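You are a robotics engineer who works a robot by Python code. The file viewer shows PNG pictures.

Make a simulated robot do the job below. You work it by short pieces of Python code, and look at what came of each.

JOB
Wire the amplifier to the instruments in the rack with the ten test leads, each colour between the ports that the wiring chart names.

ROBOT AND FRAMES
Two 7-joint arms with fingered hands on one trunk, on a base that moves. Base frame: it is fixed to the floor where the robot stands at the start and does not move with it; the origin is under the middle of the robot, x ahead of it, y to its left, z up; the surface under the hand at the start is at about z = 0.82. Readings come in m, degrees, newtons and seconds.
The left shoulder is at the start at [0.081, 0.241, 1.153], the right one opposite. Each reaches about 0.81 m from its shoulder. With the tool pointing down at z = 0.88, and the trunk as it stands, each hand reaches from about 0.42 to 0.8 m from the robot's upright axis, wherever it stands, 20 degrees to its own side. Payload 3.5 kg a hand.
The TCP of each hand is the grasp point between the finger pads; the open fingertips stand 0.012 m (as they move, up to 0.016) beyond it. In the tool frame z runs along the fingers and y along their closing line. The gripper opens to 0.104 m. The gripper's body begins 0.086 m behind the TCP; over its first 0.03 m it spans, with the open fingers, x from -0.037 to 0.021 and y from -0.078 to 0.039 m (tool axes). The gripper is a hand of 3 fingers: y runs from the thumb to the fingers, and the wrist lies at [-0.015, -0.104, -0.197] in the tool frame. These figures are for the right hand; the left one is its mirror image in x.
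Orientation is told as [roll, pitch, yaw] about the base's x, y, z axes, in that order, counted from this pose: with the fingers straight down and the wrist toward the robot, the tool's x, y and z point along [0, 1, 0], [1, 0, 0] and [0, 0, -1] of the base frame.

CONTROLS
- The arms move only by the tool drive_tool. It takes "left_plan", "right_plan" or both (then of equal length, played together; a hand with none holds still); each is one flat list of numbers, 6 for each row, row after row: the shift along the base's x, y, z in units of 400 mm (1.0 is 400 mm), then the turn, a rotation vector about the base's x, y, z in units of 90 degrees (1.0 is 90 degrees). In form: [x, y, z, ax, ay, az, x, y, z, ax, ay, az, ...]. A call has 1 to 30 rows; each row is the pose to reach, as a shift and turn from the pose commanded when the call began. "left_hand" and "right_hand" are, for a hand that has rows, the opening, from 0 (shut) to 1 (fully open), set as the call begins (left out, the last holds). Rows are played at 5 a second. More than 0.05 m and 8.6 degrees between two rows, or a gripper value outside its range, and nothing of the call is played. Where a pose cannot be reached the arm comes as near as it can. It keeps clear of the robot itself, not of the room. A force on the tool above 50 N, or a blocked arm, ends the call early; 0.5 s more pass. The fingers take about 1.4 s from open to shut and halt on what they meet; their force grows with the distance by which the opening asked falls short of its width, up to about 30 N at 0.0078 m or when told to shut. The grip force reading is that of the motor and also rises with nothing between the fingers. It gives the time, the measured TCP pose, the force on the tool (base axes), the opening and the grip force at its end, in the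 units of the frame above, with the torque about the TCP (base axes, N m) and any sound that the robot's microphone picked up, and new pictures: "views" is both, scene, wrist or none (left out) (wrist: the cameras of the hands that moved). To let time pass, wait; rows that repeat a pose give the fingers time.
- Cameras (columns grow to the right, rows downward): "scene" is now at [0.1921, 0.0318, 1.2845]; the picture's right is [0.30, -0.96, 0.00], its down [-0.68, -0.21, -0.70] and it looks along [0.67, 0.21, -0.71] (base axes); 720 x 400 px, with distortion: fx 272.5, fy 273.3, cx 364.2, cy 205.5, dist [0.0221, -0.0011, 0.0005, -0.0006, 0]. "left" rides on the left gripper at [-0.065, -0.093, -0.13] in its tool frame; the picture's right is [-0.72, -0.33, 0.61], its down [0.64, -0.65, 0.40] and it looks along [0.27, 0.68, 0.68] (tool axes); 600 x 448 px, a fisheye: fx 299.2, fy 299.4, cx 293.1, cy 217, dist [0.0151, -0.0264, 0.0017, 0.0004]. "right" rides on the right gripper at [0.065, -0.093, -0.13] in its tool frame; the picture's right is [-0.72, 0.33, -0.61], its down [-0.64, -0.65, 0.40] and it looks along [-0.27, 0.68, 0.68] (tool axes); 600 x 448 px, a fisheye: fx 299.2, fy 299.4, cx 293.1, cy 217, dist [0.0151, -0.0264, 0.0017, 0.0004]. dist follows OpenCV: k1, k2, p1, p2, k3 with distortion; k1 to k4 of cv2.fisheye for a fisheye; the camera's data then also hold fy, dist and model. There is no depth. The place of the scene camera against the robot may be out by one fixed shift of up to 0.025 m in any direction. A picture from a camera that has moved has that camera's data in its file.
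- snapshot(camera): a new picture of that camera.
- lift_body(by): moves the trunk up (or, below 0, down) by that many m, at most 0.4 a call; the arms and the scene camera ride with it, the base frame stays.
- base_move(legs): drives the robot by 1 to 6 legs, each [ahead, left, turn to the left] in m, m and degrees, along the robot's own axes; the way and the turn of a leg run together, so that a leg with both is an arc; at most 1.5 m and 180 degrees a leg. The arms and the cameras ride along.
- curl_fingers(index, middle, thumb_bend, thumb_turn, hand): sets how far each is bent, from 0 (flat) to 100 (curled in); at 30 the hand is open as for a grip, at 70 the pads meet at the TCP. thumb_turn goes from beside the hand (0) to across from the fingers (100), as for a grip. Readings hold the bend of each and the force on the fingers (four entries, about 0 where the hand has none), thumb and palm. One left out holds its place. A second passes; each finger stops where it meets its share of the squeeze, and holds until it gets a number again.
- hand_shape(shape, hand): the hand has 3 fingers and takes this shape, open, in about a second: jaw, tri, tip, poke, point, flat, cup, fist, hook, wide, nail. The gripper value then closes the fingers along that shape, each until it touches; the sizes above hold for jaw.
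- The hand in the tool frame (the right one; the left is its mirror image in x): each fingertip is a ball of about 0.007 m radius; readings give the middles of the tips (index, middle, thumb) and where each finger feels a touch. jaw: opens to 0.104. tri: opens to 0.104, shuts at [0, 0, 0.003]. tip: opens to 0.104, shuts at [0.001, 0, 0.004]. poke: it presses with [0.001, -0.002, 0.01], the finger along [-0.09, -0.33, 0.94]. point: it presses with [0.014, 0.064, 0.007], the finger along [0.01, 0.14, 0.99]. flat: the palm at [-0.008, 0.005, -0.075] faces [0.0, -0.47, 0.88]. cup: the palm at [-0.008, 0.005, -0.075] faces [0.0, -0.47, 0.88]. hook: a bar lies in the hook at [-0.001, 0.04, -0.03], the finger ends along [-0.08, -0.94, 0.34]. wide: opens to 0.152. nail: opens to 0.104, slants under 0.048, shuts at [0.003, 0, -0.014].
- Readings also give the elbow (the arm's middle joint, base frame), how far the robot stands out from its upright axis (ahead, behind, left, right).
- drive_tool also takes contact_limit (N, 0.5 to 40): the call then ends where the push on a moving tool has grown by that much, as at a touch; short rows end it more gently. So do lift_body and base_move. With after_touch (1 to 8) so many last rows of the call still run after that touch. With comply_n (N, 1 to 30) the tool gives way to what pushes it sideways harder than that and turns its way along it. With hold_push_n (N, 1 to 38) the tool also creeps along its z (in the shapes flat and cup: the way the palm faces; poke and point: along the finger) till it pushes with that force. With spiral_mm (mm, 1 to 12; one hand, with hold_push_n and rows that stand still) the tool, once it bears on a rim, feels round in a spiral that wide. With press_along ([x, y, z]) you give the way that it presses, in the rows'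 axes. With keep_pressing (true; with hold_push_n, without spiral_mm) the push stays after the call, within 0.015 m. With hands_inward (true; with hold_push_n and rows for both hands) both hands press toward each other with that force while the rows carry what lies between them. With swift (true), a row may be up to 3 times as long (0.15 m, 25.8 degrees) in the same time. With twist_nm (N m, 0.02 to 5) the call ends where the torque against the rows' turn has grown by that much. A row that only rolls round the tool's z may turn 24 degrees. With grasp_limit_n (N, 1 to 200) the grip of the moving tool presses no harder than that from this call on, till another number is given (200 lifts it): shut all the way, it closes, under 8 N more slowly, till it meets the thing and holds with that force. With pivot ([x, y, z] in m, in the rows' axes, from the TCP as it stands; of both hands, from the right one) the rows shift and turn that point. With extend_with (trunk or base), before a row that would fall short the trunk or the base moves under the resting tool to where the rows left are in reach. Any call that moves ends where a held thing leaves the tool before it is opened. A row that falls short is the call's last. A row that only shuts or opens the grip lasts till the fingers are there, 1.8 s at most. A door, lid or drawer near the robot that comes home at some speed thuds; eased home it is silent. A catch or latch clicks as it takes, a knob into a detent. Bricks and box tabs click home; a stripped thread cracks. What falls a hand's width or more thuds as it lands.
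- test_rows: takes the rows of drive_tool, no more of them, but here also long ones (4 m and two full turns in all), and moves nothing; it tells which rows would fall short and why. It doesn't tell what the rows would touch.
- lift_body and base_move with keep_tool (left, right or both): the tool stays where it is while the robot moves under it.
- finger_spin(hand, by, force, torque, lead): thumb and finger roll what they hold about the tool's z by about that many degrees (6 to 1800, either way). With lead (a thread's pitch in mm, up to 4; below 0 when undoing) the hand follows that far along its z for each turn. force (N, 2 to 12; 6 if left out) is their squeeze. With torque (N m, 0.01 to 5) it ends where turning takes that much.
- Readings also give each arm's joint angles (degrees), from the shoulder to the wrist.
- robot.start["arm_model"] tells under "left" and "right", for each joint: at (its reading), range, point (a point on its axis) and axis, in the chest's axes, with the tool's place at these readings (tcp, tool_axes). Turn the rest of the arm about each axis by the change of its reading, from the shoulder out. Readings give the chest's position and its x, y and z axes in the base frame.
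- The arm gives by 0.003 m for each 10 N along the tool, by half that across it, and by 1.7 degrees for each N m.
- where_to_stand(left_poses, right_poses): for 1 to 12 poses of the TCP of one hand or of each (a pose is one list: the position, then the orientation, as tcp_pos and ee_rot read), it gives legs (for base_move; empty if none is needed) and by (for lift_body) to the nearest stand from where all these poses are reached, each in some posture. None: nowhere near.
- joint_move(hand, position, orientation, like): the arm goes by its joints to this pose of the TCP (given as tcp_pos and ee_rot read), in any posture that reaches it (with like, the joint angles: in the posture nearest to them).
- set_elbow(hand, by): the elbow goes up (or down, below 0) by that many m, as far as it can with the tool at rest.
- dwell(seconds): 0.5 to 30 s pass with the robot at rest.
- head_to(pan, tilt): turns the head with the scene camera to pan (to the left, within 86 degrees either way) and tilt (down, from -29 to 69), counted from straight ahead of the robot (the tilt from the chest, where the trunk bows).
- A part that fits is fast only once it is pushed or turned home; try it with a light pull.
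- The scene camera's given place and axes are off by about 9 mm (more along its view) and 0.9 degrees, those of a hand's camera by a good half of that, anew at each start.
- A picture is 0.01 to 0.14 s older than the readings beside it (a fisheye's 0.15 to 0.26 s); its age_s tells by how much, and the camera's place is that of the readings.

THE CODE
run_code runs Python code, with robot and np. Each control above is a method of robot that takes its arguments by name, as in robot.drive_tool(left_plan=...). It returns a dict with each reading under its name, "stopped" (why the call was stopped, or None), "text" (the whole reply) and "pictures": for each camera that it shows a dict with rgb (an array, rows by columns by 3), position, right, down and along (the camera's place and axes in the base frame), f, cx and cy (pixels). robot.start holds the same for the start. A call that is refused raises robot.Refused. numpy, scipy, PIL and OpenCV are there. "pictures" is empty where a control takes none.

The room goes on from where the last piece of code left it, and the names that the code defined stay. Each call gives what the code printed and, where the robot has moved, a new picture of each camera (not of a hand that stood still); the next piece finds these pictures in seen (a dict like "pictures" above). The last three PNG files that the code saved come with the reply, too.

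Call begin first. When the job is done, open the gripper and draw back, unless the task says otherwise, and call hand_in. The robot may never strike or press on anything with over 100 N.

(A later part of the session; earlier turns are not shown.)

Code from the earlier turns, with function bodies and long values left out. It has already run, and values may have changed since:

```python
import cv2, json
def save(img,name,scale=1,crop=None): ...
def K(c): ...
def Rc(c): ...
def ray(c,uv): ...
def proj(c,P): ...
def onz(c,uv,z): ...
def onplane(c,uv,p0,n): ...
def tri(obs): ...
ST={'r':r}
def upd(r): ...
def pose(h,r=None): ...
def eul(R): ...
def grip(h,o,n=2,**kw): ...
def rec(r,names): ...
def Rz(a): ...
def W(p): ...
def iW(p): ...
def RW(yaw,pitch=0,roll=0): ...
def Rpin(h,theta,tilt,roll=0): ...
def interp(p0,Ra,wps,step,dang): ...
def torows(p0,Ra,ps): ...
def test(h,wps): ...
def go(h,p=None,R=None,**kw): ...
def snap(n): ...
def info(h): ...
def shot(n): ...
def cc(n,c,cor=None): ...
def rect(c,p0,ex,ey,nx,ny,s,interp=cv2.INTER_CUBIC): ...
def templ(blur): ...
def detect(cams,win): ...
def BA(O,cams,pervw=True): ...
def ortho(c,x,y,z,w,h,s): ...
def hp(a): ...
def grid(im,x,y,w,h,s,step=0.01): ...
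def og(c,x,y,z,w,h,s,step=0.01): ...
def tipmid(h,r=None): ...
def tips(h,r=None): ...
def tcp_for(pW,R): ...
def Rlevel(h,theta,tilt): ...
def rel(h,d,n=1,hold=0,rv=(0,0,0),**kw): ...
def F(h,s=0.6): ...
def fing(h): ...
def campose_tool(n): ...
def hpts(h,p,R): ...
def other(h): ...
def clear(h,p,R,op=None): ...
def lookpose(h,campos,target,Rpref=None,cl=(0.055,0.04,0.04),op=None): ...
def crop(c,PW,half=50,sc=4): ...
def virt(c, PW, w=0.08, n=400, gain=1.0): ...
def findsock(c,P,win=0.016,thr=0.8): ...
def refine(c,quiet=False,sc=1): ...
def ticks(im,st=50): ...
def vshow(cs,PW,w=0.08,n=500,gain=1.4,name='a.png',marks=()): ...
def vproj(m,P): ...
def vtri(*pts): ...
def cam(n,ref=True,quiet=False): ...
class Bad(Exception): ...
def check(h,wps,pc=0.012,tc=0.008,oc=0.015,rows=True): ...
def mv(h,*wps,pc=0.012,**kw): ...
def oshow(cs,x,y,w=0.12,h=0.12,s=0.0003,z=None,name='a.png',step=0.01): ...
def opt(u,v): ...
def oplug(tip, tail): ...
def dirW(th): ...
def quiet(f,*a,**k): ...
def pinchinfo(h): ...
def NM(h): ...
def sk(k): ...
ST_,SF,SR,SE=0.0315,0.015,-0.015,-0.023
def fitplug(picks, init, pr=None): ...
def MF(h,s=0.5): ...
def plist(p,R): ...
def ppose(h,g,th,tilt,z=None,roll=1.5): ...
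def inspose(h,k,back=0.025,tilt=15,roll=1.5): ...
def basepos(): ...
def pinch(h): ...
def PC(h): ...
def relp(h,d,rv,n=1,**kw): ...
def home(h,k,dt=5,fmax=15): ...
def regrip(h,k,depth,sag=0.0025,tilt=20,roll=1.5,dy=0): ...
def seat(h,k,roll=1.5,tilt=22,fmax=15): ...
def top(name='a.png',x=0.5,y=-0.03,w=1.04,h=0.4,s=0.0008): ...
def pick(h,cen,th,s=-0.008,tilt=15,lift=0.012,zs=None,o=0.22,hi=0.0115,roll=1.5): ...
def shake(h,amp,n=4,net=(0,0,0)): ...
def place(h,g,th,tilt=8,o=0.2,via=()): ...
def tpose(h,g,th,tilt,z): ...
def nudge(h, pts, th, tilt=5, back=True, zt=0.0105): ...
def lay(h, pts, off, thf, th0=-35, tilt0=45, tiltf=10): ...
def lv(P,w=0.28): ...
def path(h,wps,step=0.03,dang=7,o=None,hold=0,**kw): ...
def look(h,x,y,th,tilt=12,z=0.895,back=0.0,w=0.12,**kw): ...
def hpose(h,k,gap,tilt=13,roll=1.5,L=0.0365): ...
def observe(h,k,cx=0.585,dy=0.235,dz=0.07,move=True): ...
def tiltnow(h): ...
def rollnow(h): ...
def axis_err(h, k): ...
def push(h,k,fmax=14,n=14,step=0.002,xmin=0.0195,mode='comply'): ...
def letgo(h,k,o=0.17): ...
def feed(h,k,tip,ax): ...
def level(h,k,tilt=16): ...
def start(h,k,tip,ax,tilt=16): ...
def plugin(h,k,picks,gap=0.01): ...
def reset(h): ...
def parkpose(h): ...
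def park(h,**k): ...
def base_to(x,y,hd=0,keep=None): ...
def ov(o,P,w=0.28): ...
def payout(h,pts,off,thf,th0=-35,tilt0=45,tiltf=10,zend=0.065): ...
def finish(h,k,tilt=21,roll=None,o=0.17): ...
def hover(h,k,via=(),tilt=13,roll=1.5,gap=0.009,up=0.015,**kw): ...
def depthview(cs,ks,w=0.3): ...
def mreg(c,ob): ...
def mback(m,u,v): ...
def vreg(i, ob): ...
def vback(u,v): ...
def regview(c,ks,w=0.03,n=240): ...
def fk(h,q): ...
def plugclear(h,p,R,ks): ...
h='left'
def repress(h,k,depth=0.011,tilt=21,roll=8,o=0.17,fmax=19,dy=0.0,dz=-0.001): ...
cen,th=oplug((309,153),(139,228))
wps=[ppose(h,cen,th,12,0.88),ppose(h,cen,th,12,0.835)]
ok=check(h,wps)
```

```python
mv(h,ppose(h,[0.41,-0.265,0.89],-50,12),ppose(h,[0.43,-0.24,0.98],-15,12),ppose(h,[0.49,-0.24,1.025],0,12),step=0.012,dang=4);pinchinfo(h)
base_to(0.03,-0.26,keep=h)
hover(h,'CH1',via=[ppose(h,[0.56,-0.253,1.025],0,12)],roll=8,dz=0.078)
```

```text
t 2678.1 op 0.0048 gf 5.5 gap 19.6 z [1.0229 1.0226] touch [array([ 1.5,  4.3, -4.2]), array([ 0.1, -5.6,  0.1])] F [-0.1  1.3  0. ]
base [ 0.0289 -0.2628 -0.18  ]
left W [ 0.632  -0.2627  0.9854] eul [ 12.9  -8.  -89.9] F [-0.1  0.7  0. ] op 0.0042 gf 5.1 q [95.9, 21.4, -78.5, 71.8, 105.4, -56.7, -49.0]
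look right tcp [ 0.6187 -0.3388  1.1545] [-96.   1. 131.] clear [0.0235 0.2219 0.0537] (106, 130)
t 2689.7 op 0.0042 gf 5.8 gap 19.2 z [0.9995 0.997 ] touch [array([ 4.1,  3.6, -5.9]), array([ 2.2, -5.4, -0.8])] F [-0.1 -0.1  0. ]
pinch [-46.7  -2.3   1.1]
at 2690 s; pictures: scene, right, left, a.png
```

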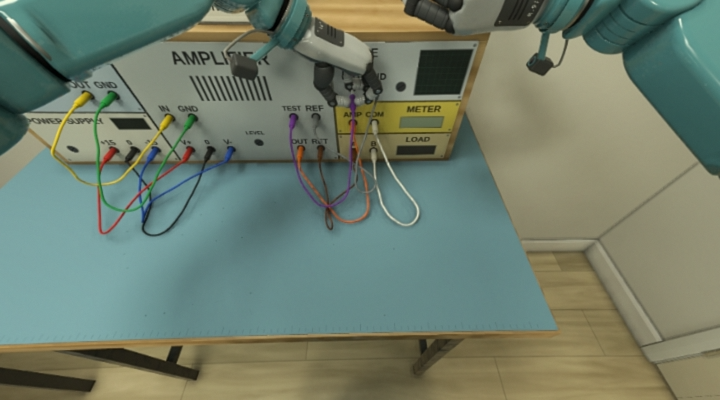

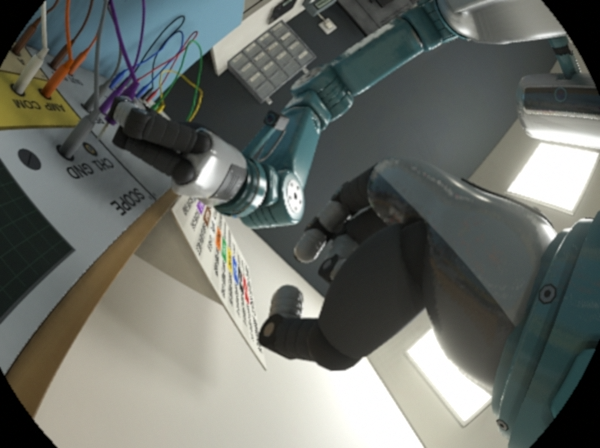

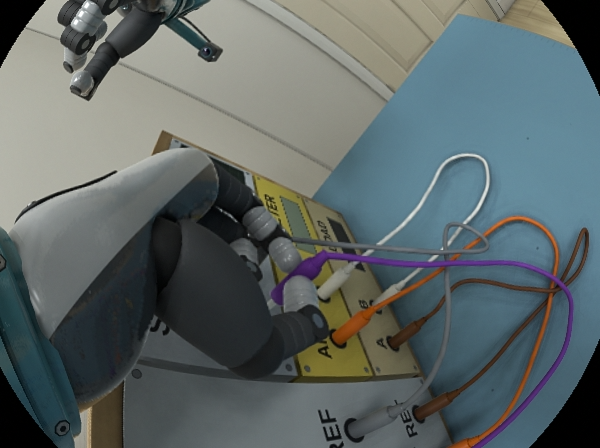

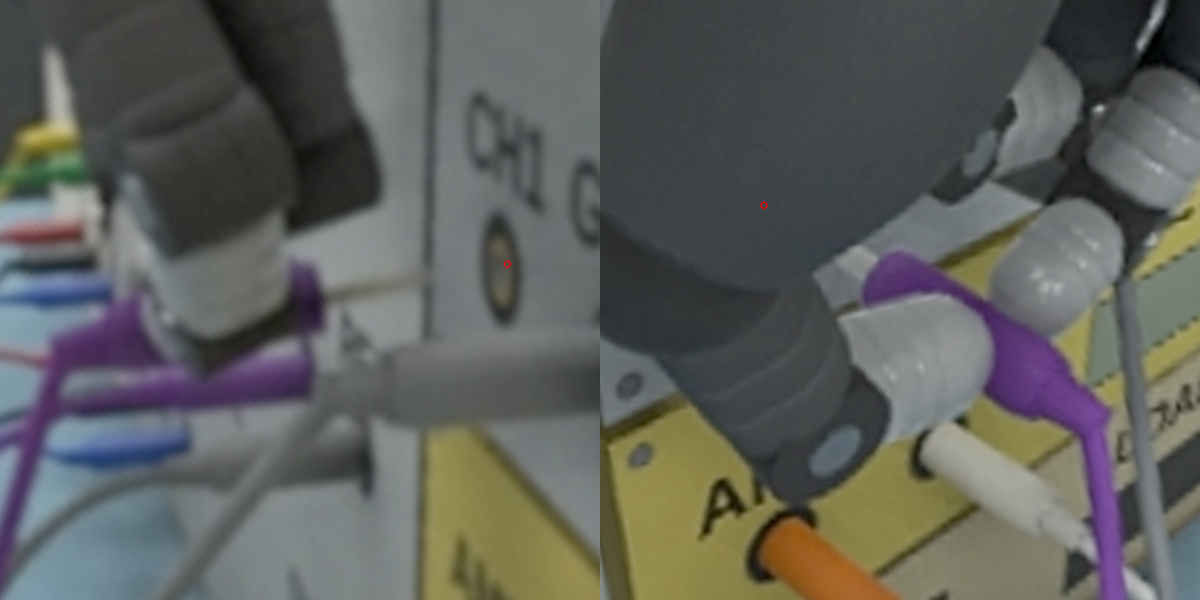

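```python
vreg(0,[('CH1',502,269)])
plugin(h,'CH1',[(428,275,ST_),(320,294,SF),(52,352,SE),(1103,423,SE),(884,276,SF),(860,262,None)],0.011)
```

```text
mreg [-0.   0.5  0.1 -1.6  0.3 -1.3] [0. 0.]
tip [ 0.661  -0.2577  0.9978] yaw 2.2 pitch 6.8 res [ 0.  -0.2 -0.1  0.2  0.1 -0.1  0.2  0.  -0.3 -0.1  0.1]
offset mm [11.3  0.3 -0.5]
contact depth 4.0 [-2.  -0.1  0.5] L 35.1
level [ 0.5 -3.1] [-0.8  0.5 -0.2] [-30.5  -1.1   4.1]
x-29.4 e-0.9,-0.0 F-3.2,-0.1,-0.4 T0.03 | x-27.9 e-1.6,-0.0 F-4.3,-1.1,0.3 T0.02 | x-26.4 e-0.5,0.1 F-2.9,-0.9,-0.4 T0.02 | x-25.2 e-1.3,-0.9 F-3.4,-0.3,0.1 T0.04 | x-23.6 e0.1,-0.1 F-6.0,-0.4,-0.4 T0.02 | 
t 2705.3 op 0.0024 gf 29.5 gap 18.6 z [1.0029 1.0003] touch [array([ 5.7,  3.9, -5.2]), array([ 3.1, -5.3, -3.9])] F [-5.9 -1.  -1.3]
depth 10.5 roll 7.8
x-38.3 e-0.4,-1.0 F-4.1,0.1,-0.6 T0.05 | x-38.2 e-2.3,-2.5 F-6.2,-1.2,0.1 T0.06 | x-37.9 e0.7,-1.2 F-8.9,-0.9,0.0 T0.06 | x-33.6 e-1.0,-2.2 F-7.6,-1.5,-0.7 T0.09 | x-31.7 e-1.5,-2.4 F-8.3,-0.3,-0.6 T0.06 | x-31.3 e-1.7,-2.3 F-10.8,0.6,-0.0 T0.06 | x-31.2 e-1.6,-4.9 F-15.0,0.9,-0.4 T0.18 | x-31.0 e-1.9,-4.9 F-18.2,2.0,-0.2 T0.19 | 
t 2721.0 op 0.0016 gf 30.0 gap 16.1 z [0.9976 0.9979] touch [array([ 3.4,  3.3, -2.4]), array([ 2.3, -3.8, -2.5])] F [-19.4   3.    0.1]
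at 2728 s; pictures: scene, left, a.png
```

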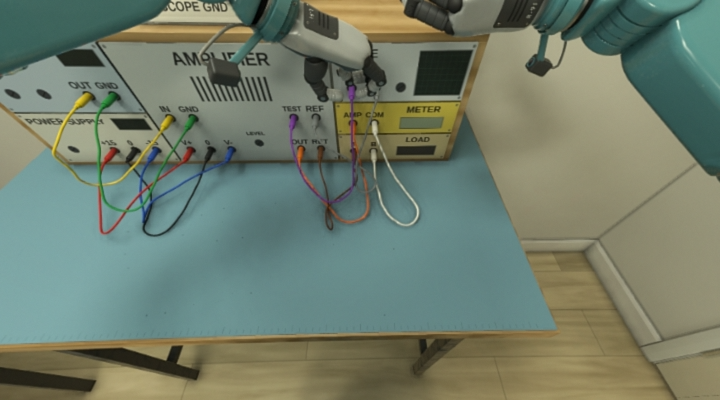

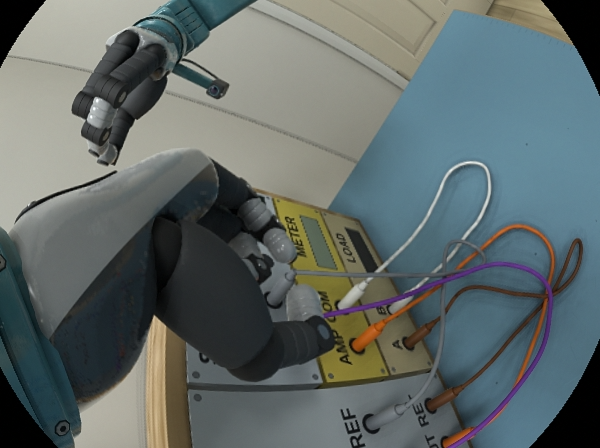

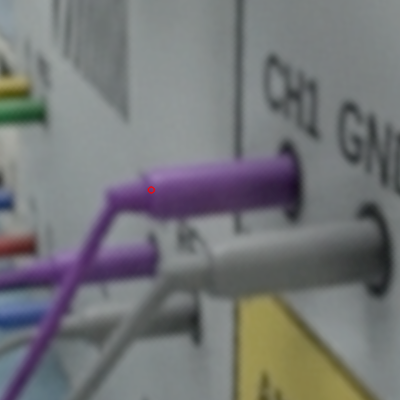

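```python
rel(h,[-0.05,0,0.05],n=3);park('left')
def tiles(c,ks,n=240,w=0.055,cols=5,name='a.png'):
    ims=[]
    for k in ks:
        im,m=virt(c,sk(k)-[0.018,0,0],w,n,1.5);im=np.ascontiguousarray(im);cv2.putText(im,k,(4,16),0,0.55,(255,0,255),2);ims.append(im)
    while len(ims)%cols: ims.append(np.zeros_like(ims[0]))
    save(np.vstack([np.hstack(ims[i:i+cols]) for i in range(0,len(ims),cols)]),name)
RK=['CH1','sGND','AMP','COM','TEST','REF','OUT','RET','A','B']
p,Rl=lookpose('right',[0.60,-0.46,1.03],[0.655,-0.24,0.92],cl=(0.035,0.04,0.05));print(plugclear('right',p,Rl,['sGND','CH1']))
mv('right',(p,Rl));c=cam('right');tiles(c,RK)
```

```text
look right tcp [ 0.5929 -0.2896  0.9863] [-58.  20. 154.] clear [0.0374 0.1449 0.1982] (186, 300)
{'sGND': -0.011, 'CH1': 0.005}
no sockets
at 2733 s; pictures: scene, right, left, a.png
```

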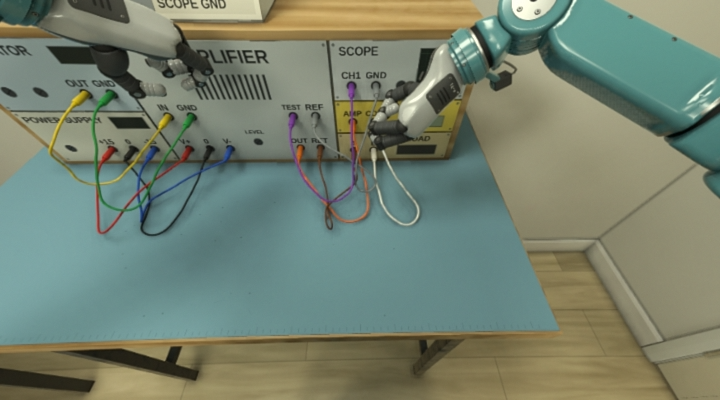

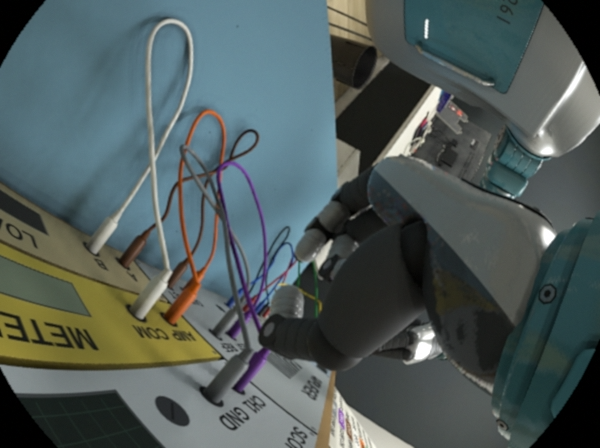

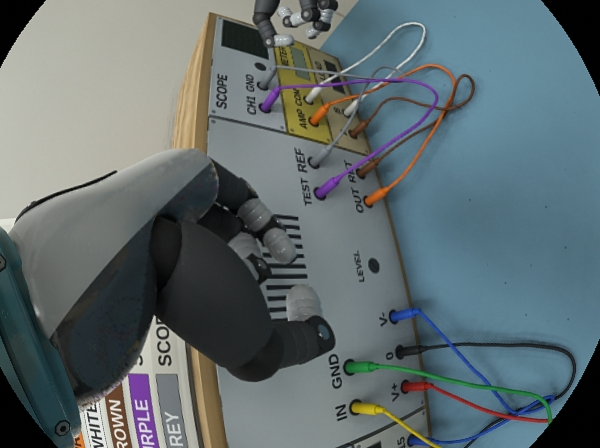

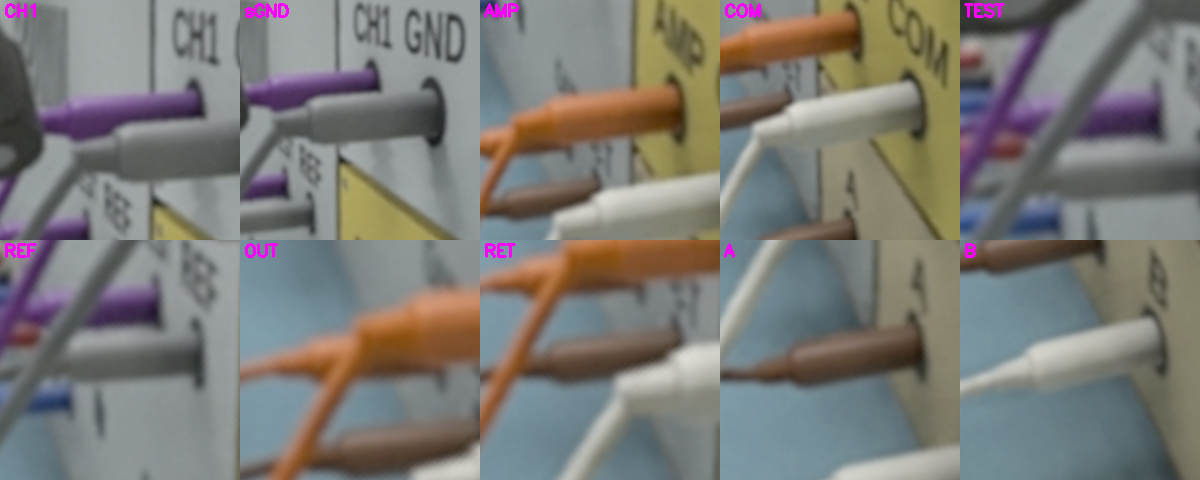

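```python
info('right')
rel('right',[-0.05,-0.01,0.03],n=4);rel('right',[-0.02,-0.05,0.06],n=3);park('right')
c1=cam('left');tiles(c1,RK,name='b.png')
base_to(0.02,0.08)
c1=cam('left');c2=cam('right')
LK=['gOUT','gGND','IN','aGND','pP','p0','pM','VP','a0','VM']
tiles(c1,LK,name='c.png');tiles(c2,LK,name='a.png')
```

```text
right W [ 0.5935 -0.2915  0.9873] eul [-58.5  19.8 153.5] F [-0.2  0.5 -0.4] op 0.0197 gf 0.1 q [83.7, 32.7, -66.0, 85.4, 114.7, -67.0, -139.8]
no sockets
base [ 0.018   0.0824 -0.18  ]
no sockets
no sockets
at 2743 s; pictures: scene, right, left, b.png, c.png, a.png
```

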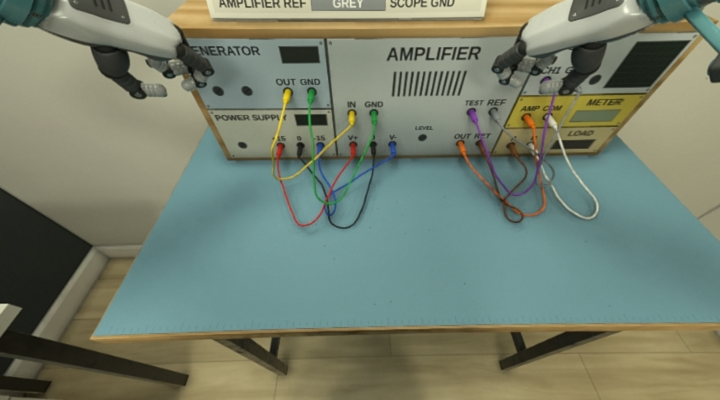

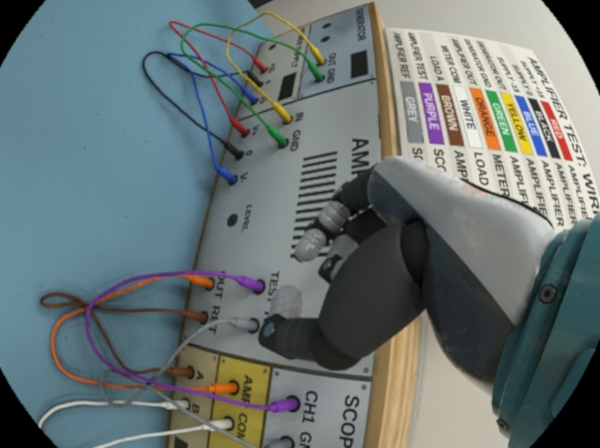

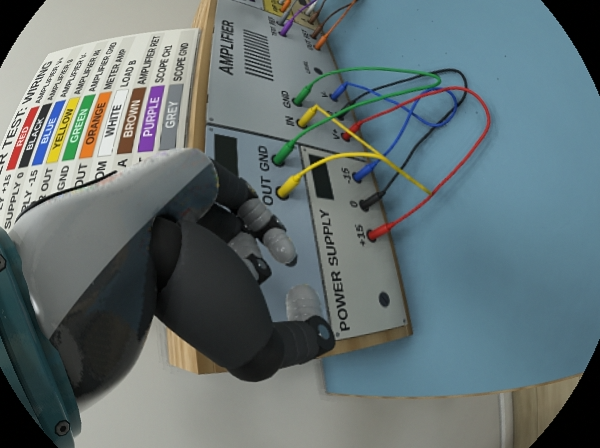

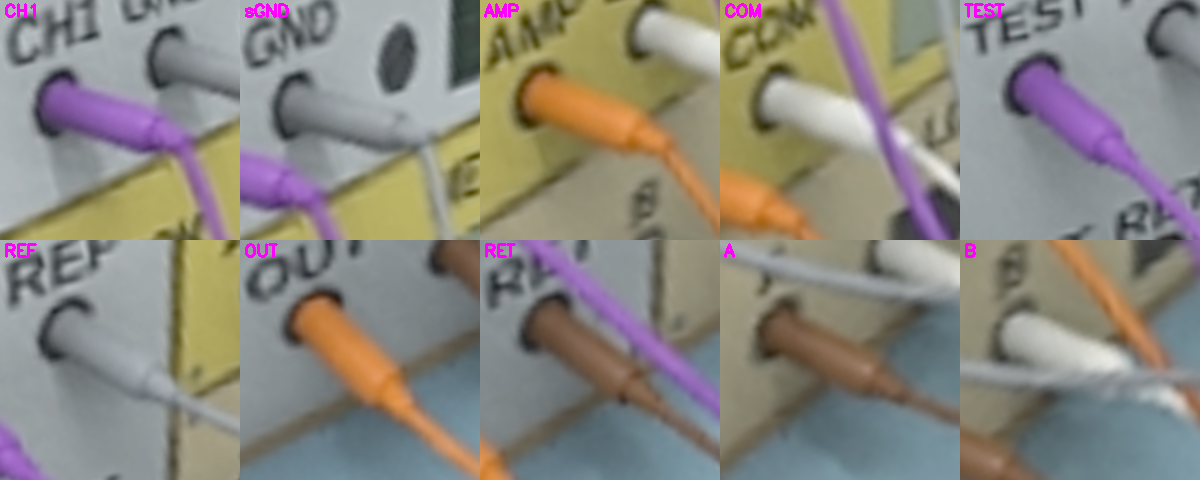

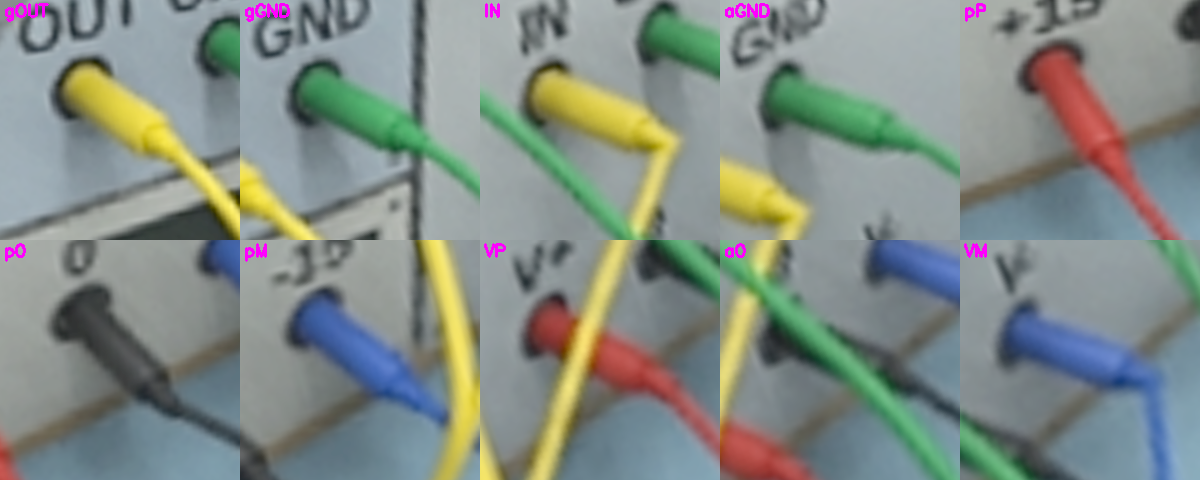

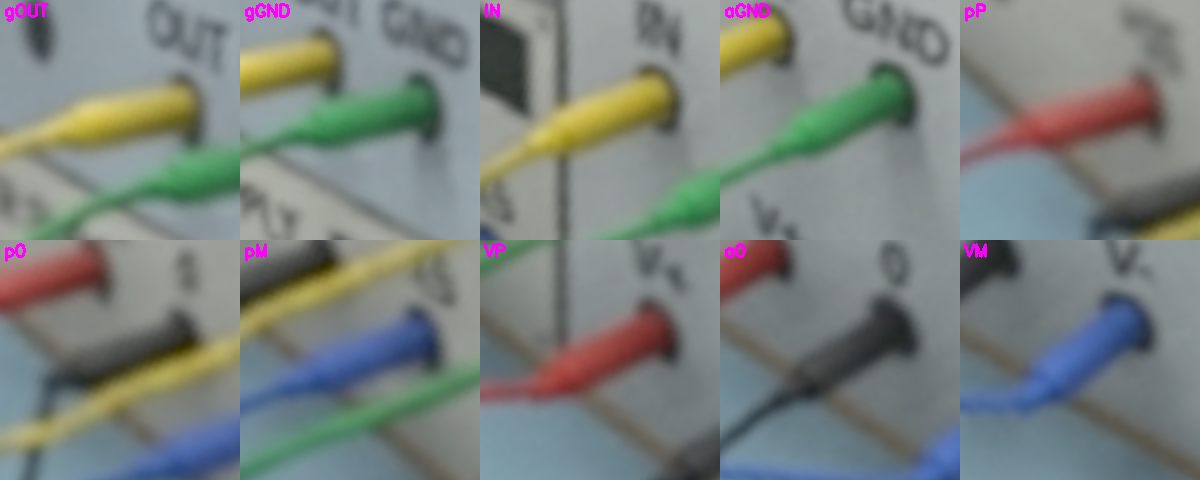

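```python
base_to(-0.12,0.05)
for hh,sg in(('left',1),('right',-1)):
    rel(hh,[-0.03,0.05*sg,0.02],n=2);grip(hh,1.0,n=6)
pan0=ST['r']['head pan, tilt'];print(pan0)
upd(robot.head_to(pan=0,tilt=15));upd(robot.dwell(seconds=3))
c=cam('scene',ref=False)
im,m=virt(c,[0.69,0.04,1.09],0.85,1000,1.1);save(im[130:900],'a.png')
info('left');info('right')
```

```text
base [-0.1206  0.0459  0.22  ]
[0.0, 51.9]
left W [0.3978 0.3371 1.0638] eul [ 25.2   0.2 -64.9] F [0.1 0.1 0.4] op 0.1041 gf 0.0 q [107.8, 72.2, -77.7, 114.7, 93.7, -63.5, -28.6]
right W [ 0.3999 -0.2422  1.0617] eul [-24.7   0.   65.4] F [0.5 0.  0.5] op 0.0979 gf 0.0 q [98.5, 71.1, -67.0, 114.0, 92.5, -66.5, -29.3]
at 2762 s; pictures: scene, right, left, a.png
```

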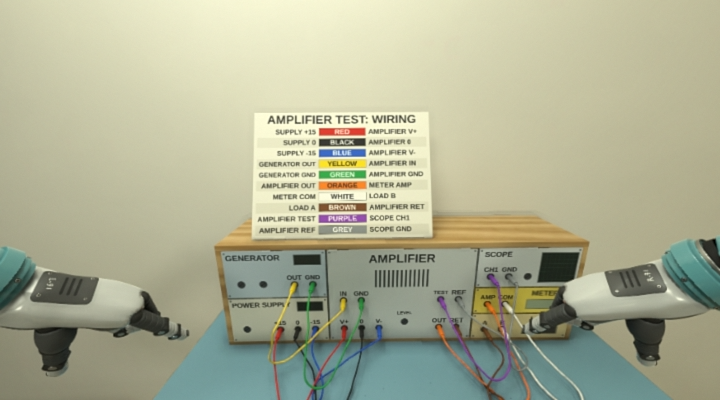

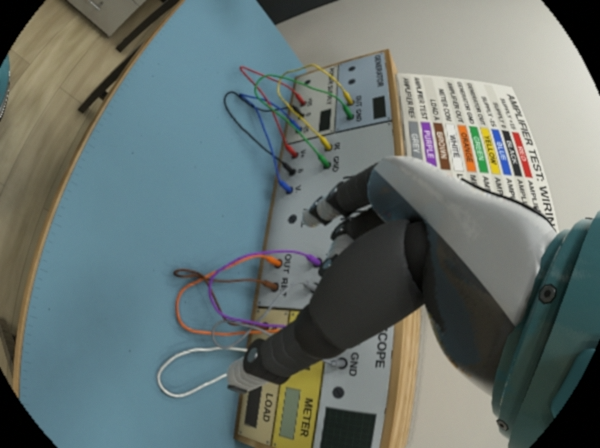

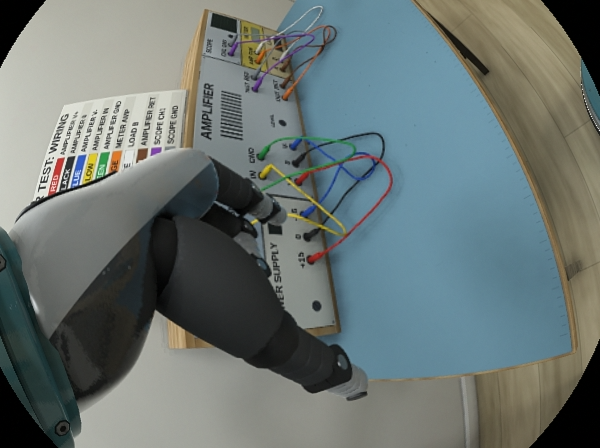

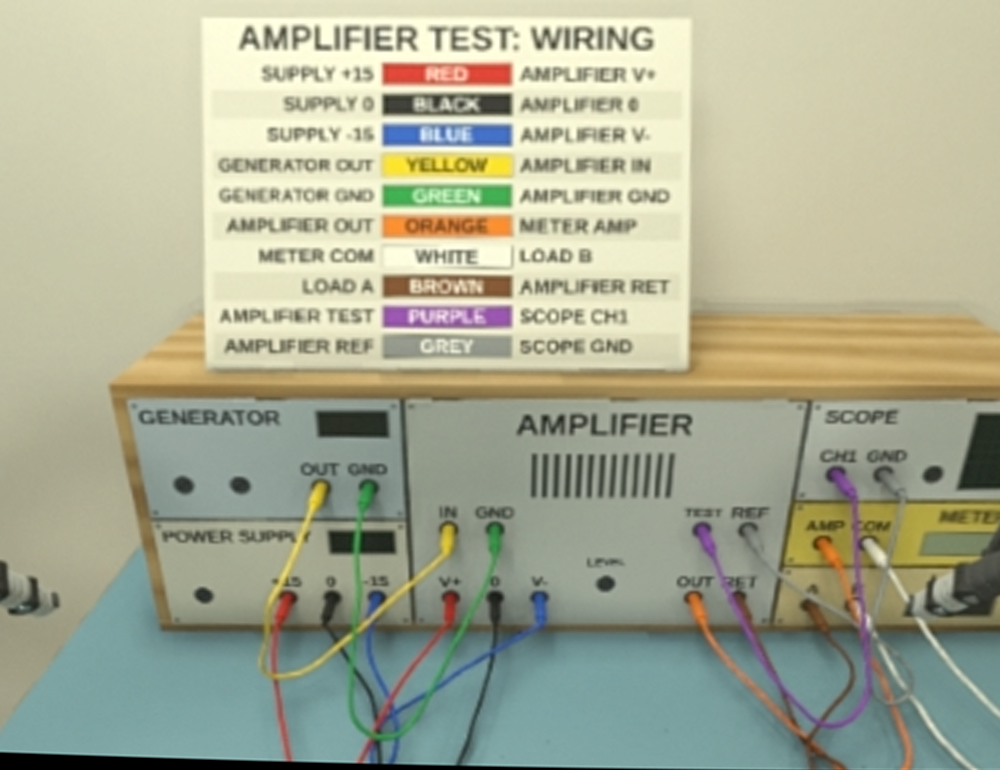

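Request:
hand_in()

```text
Handed in.
```

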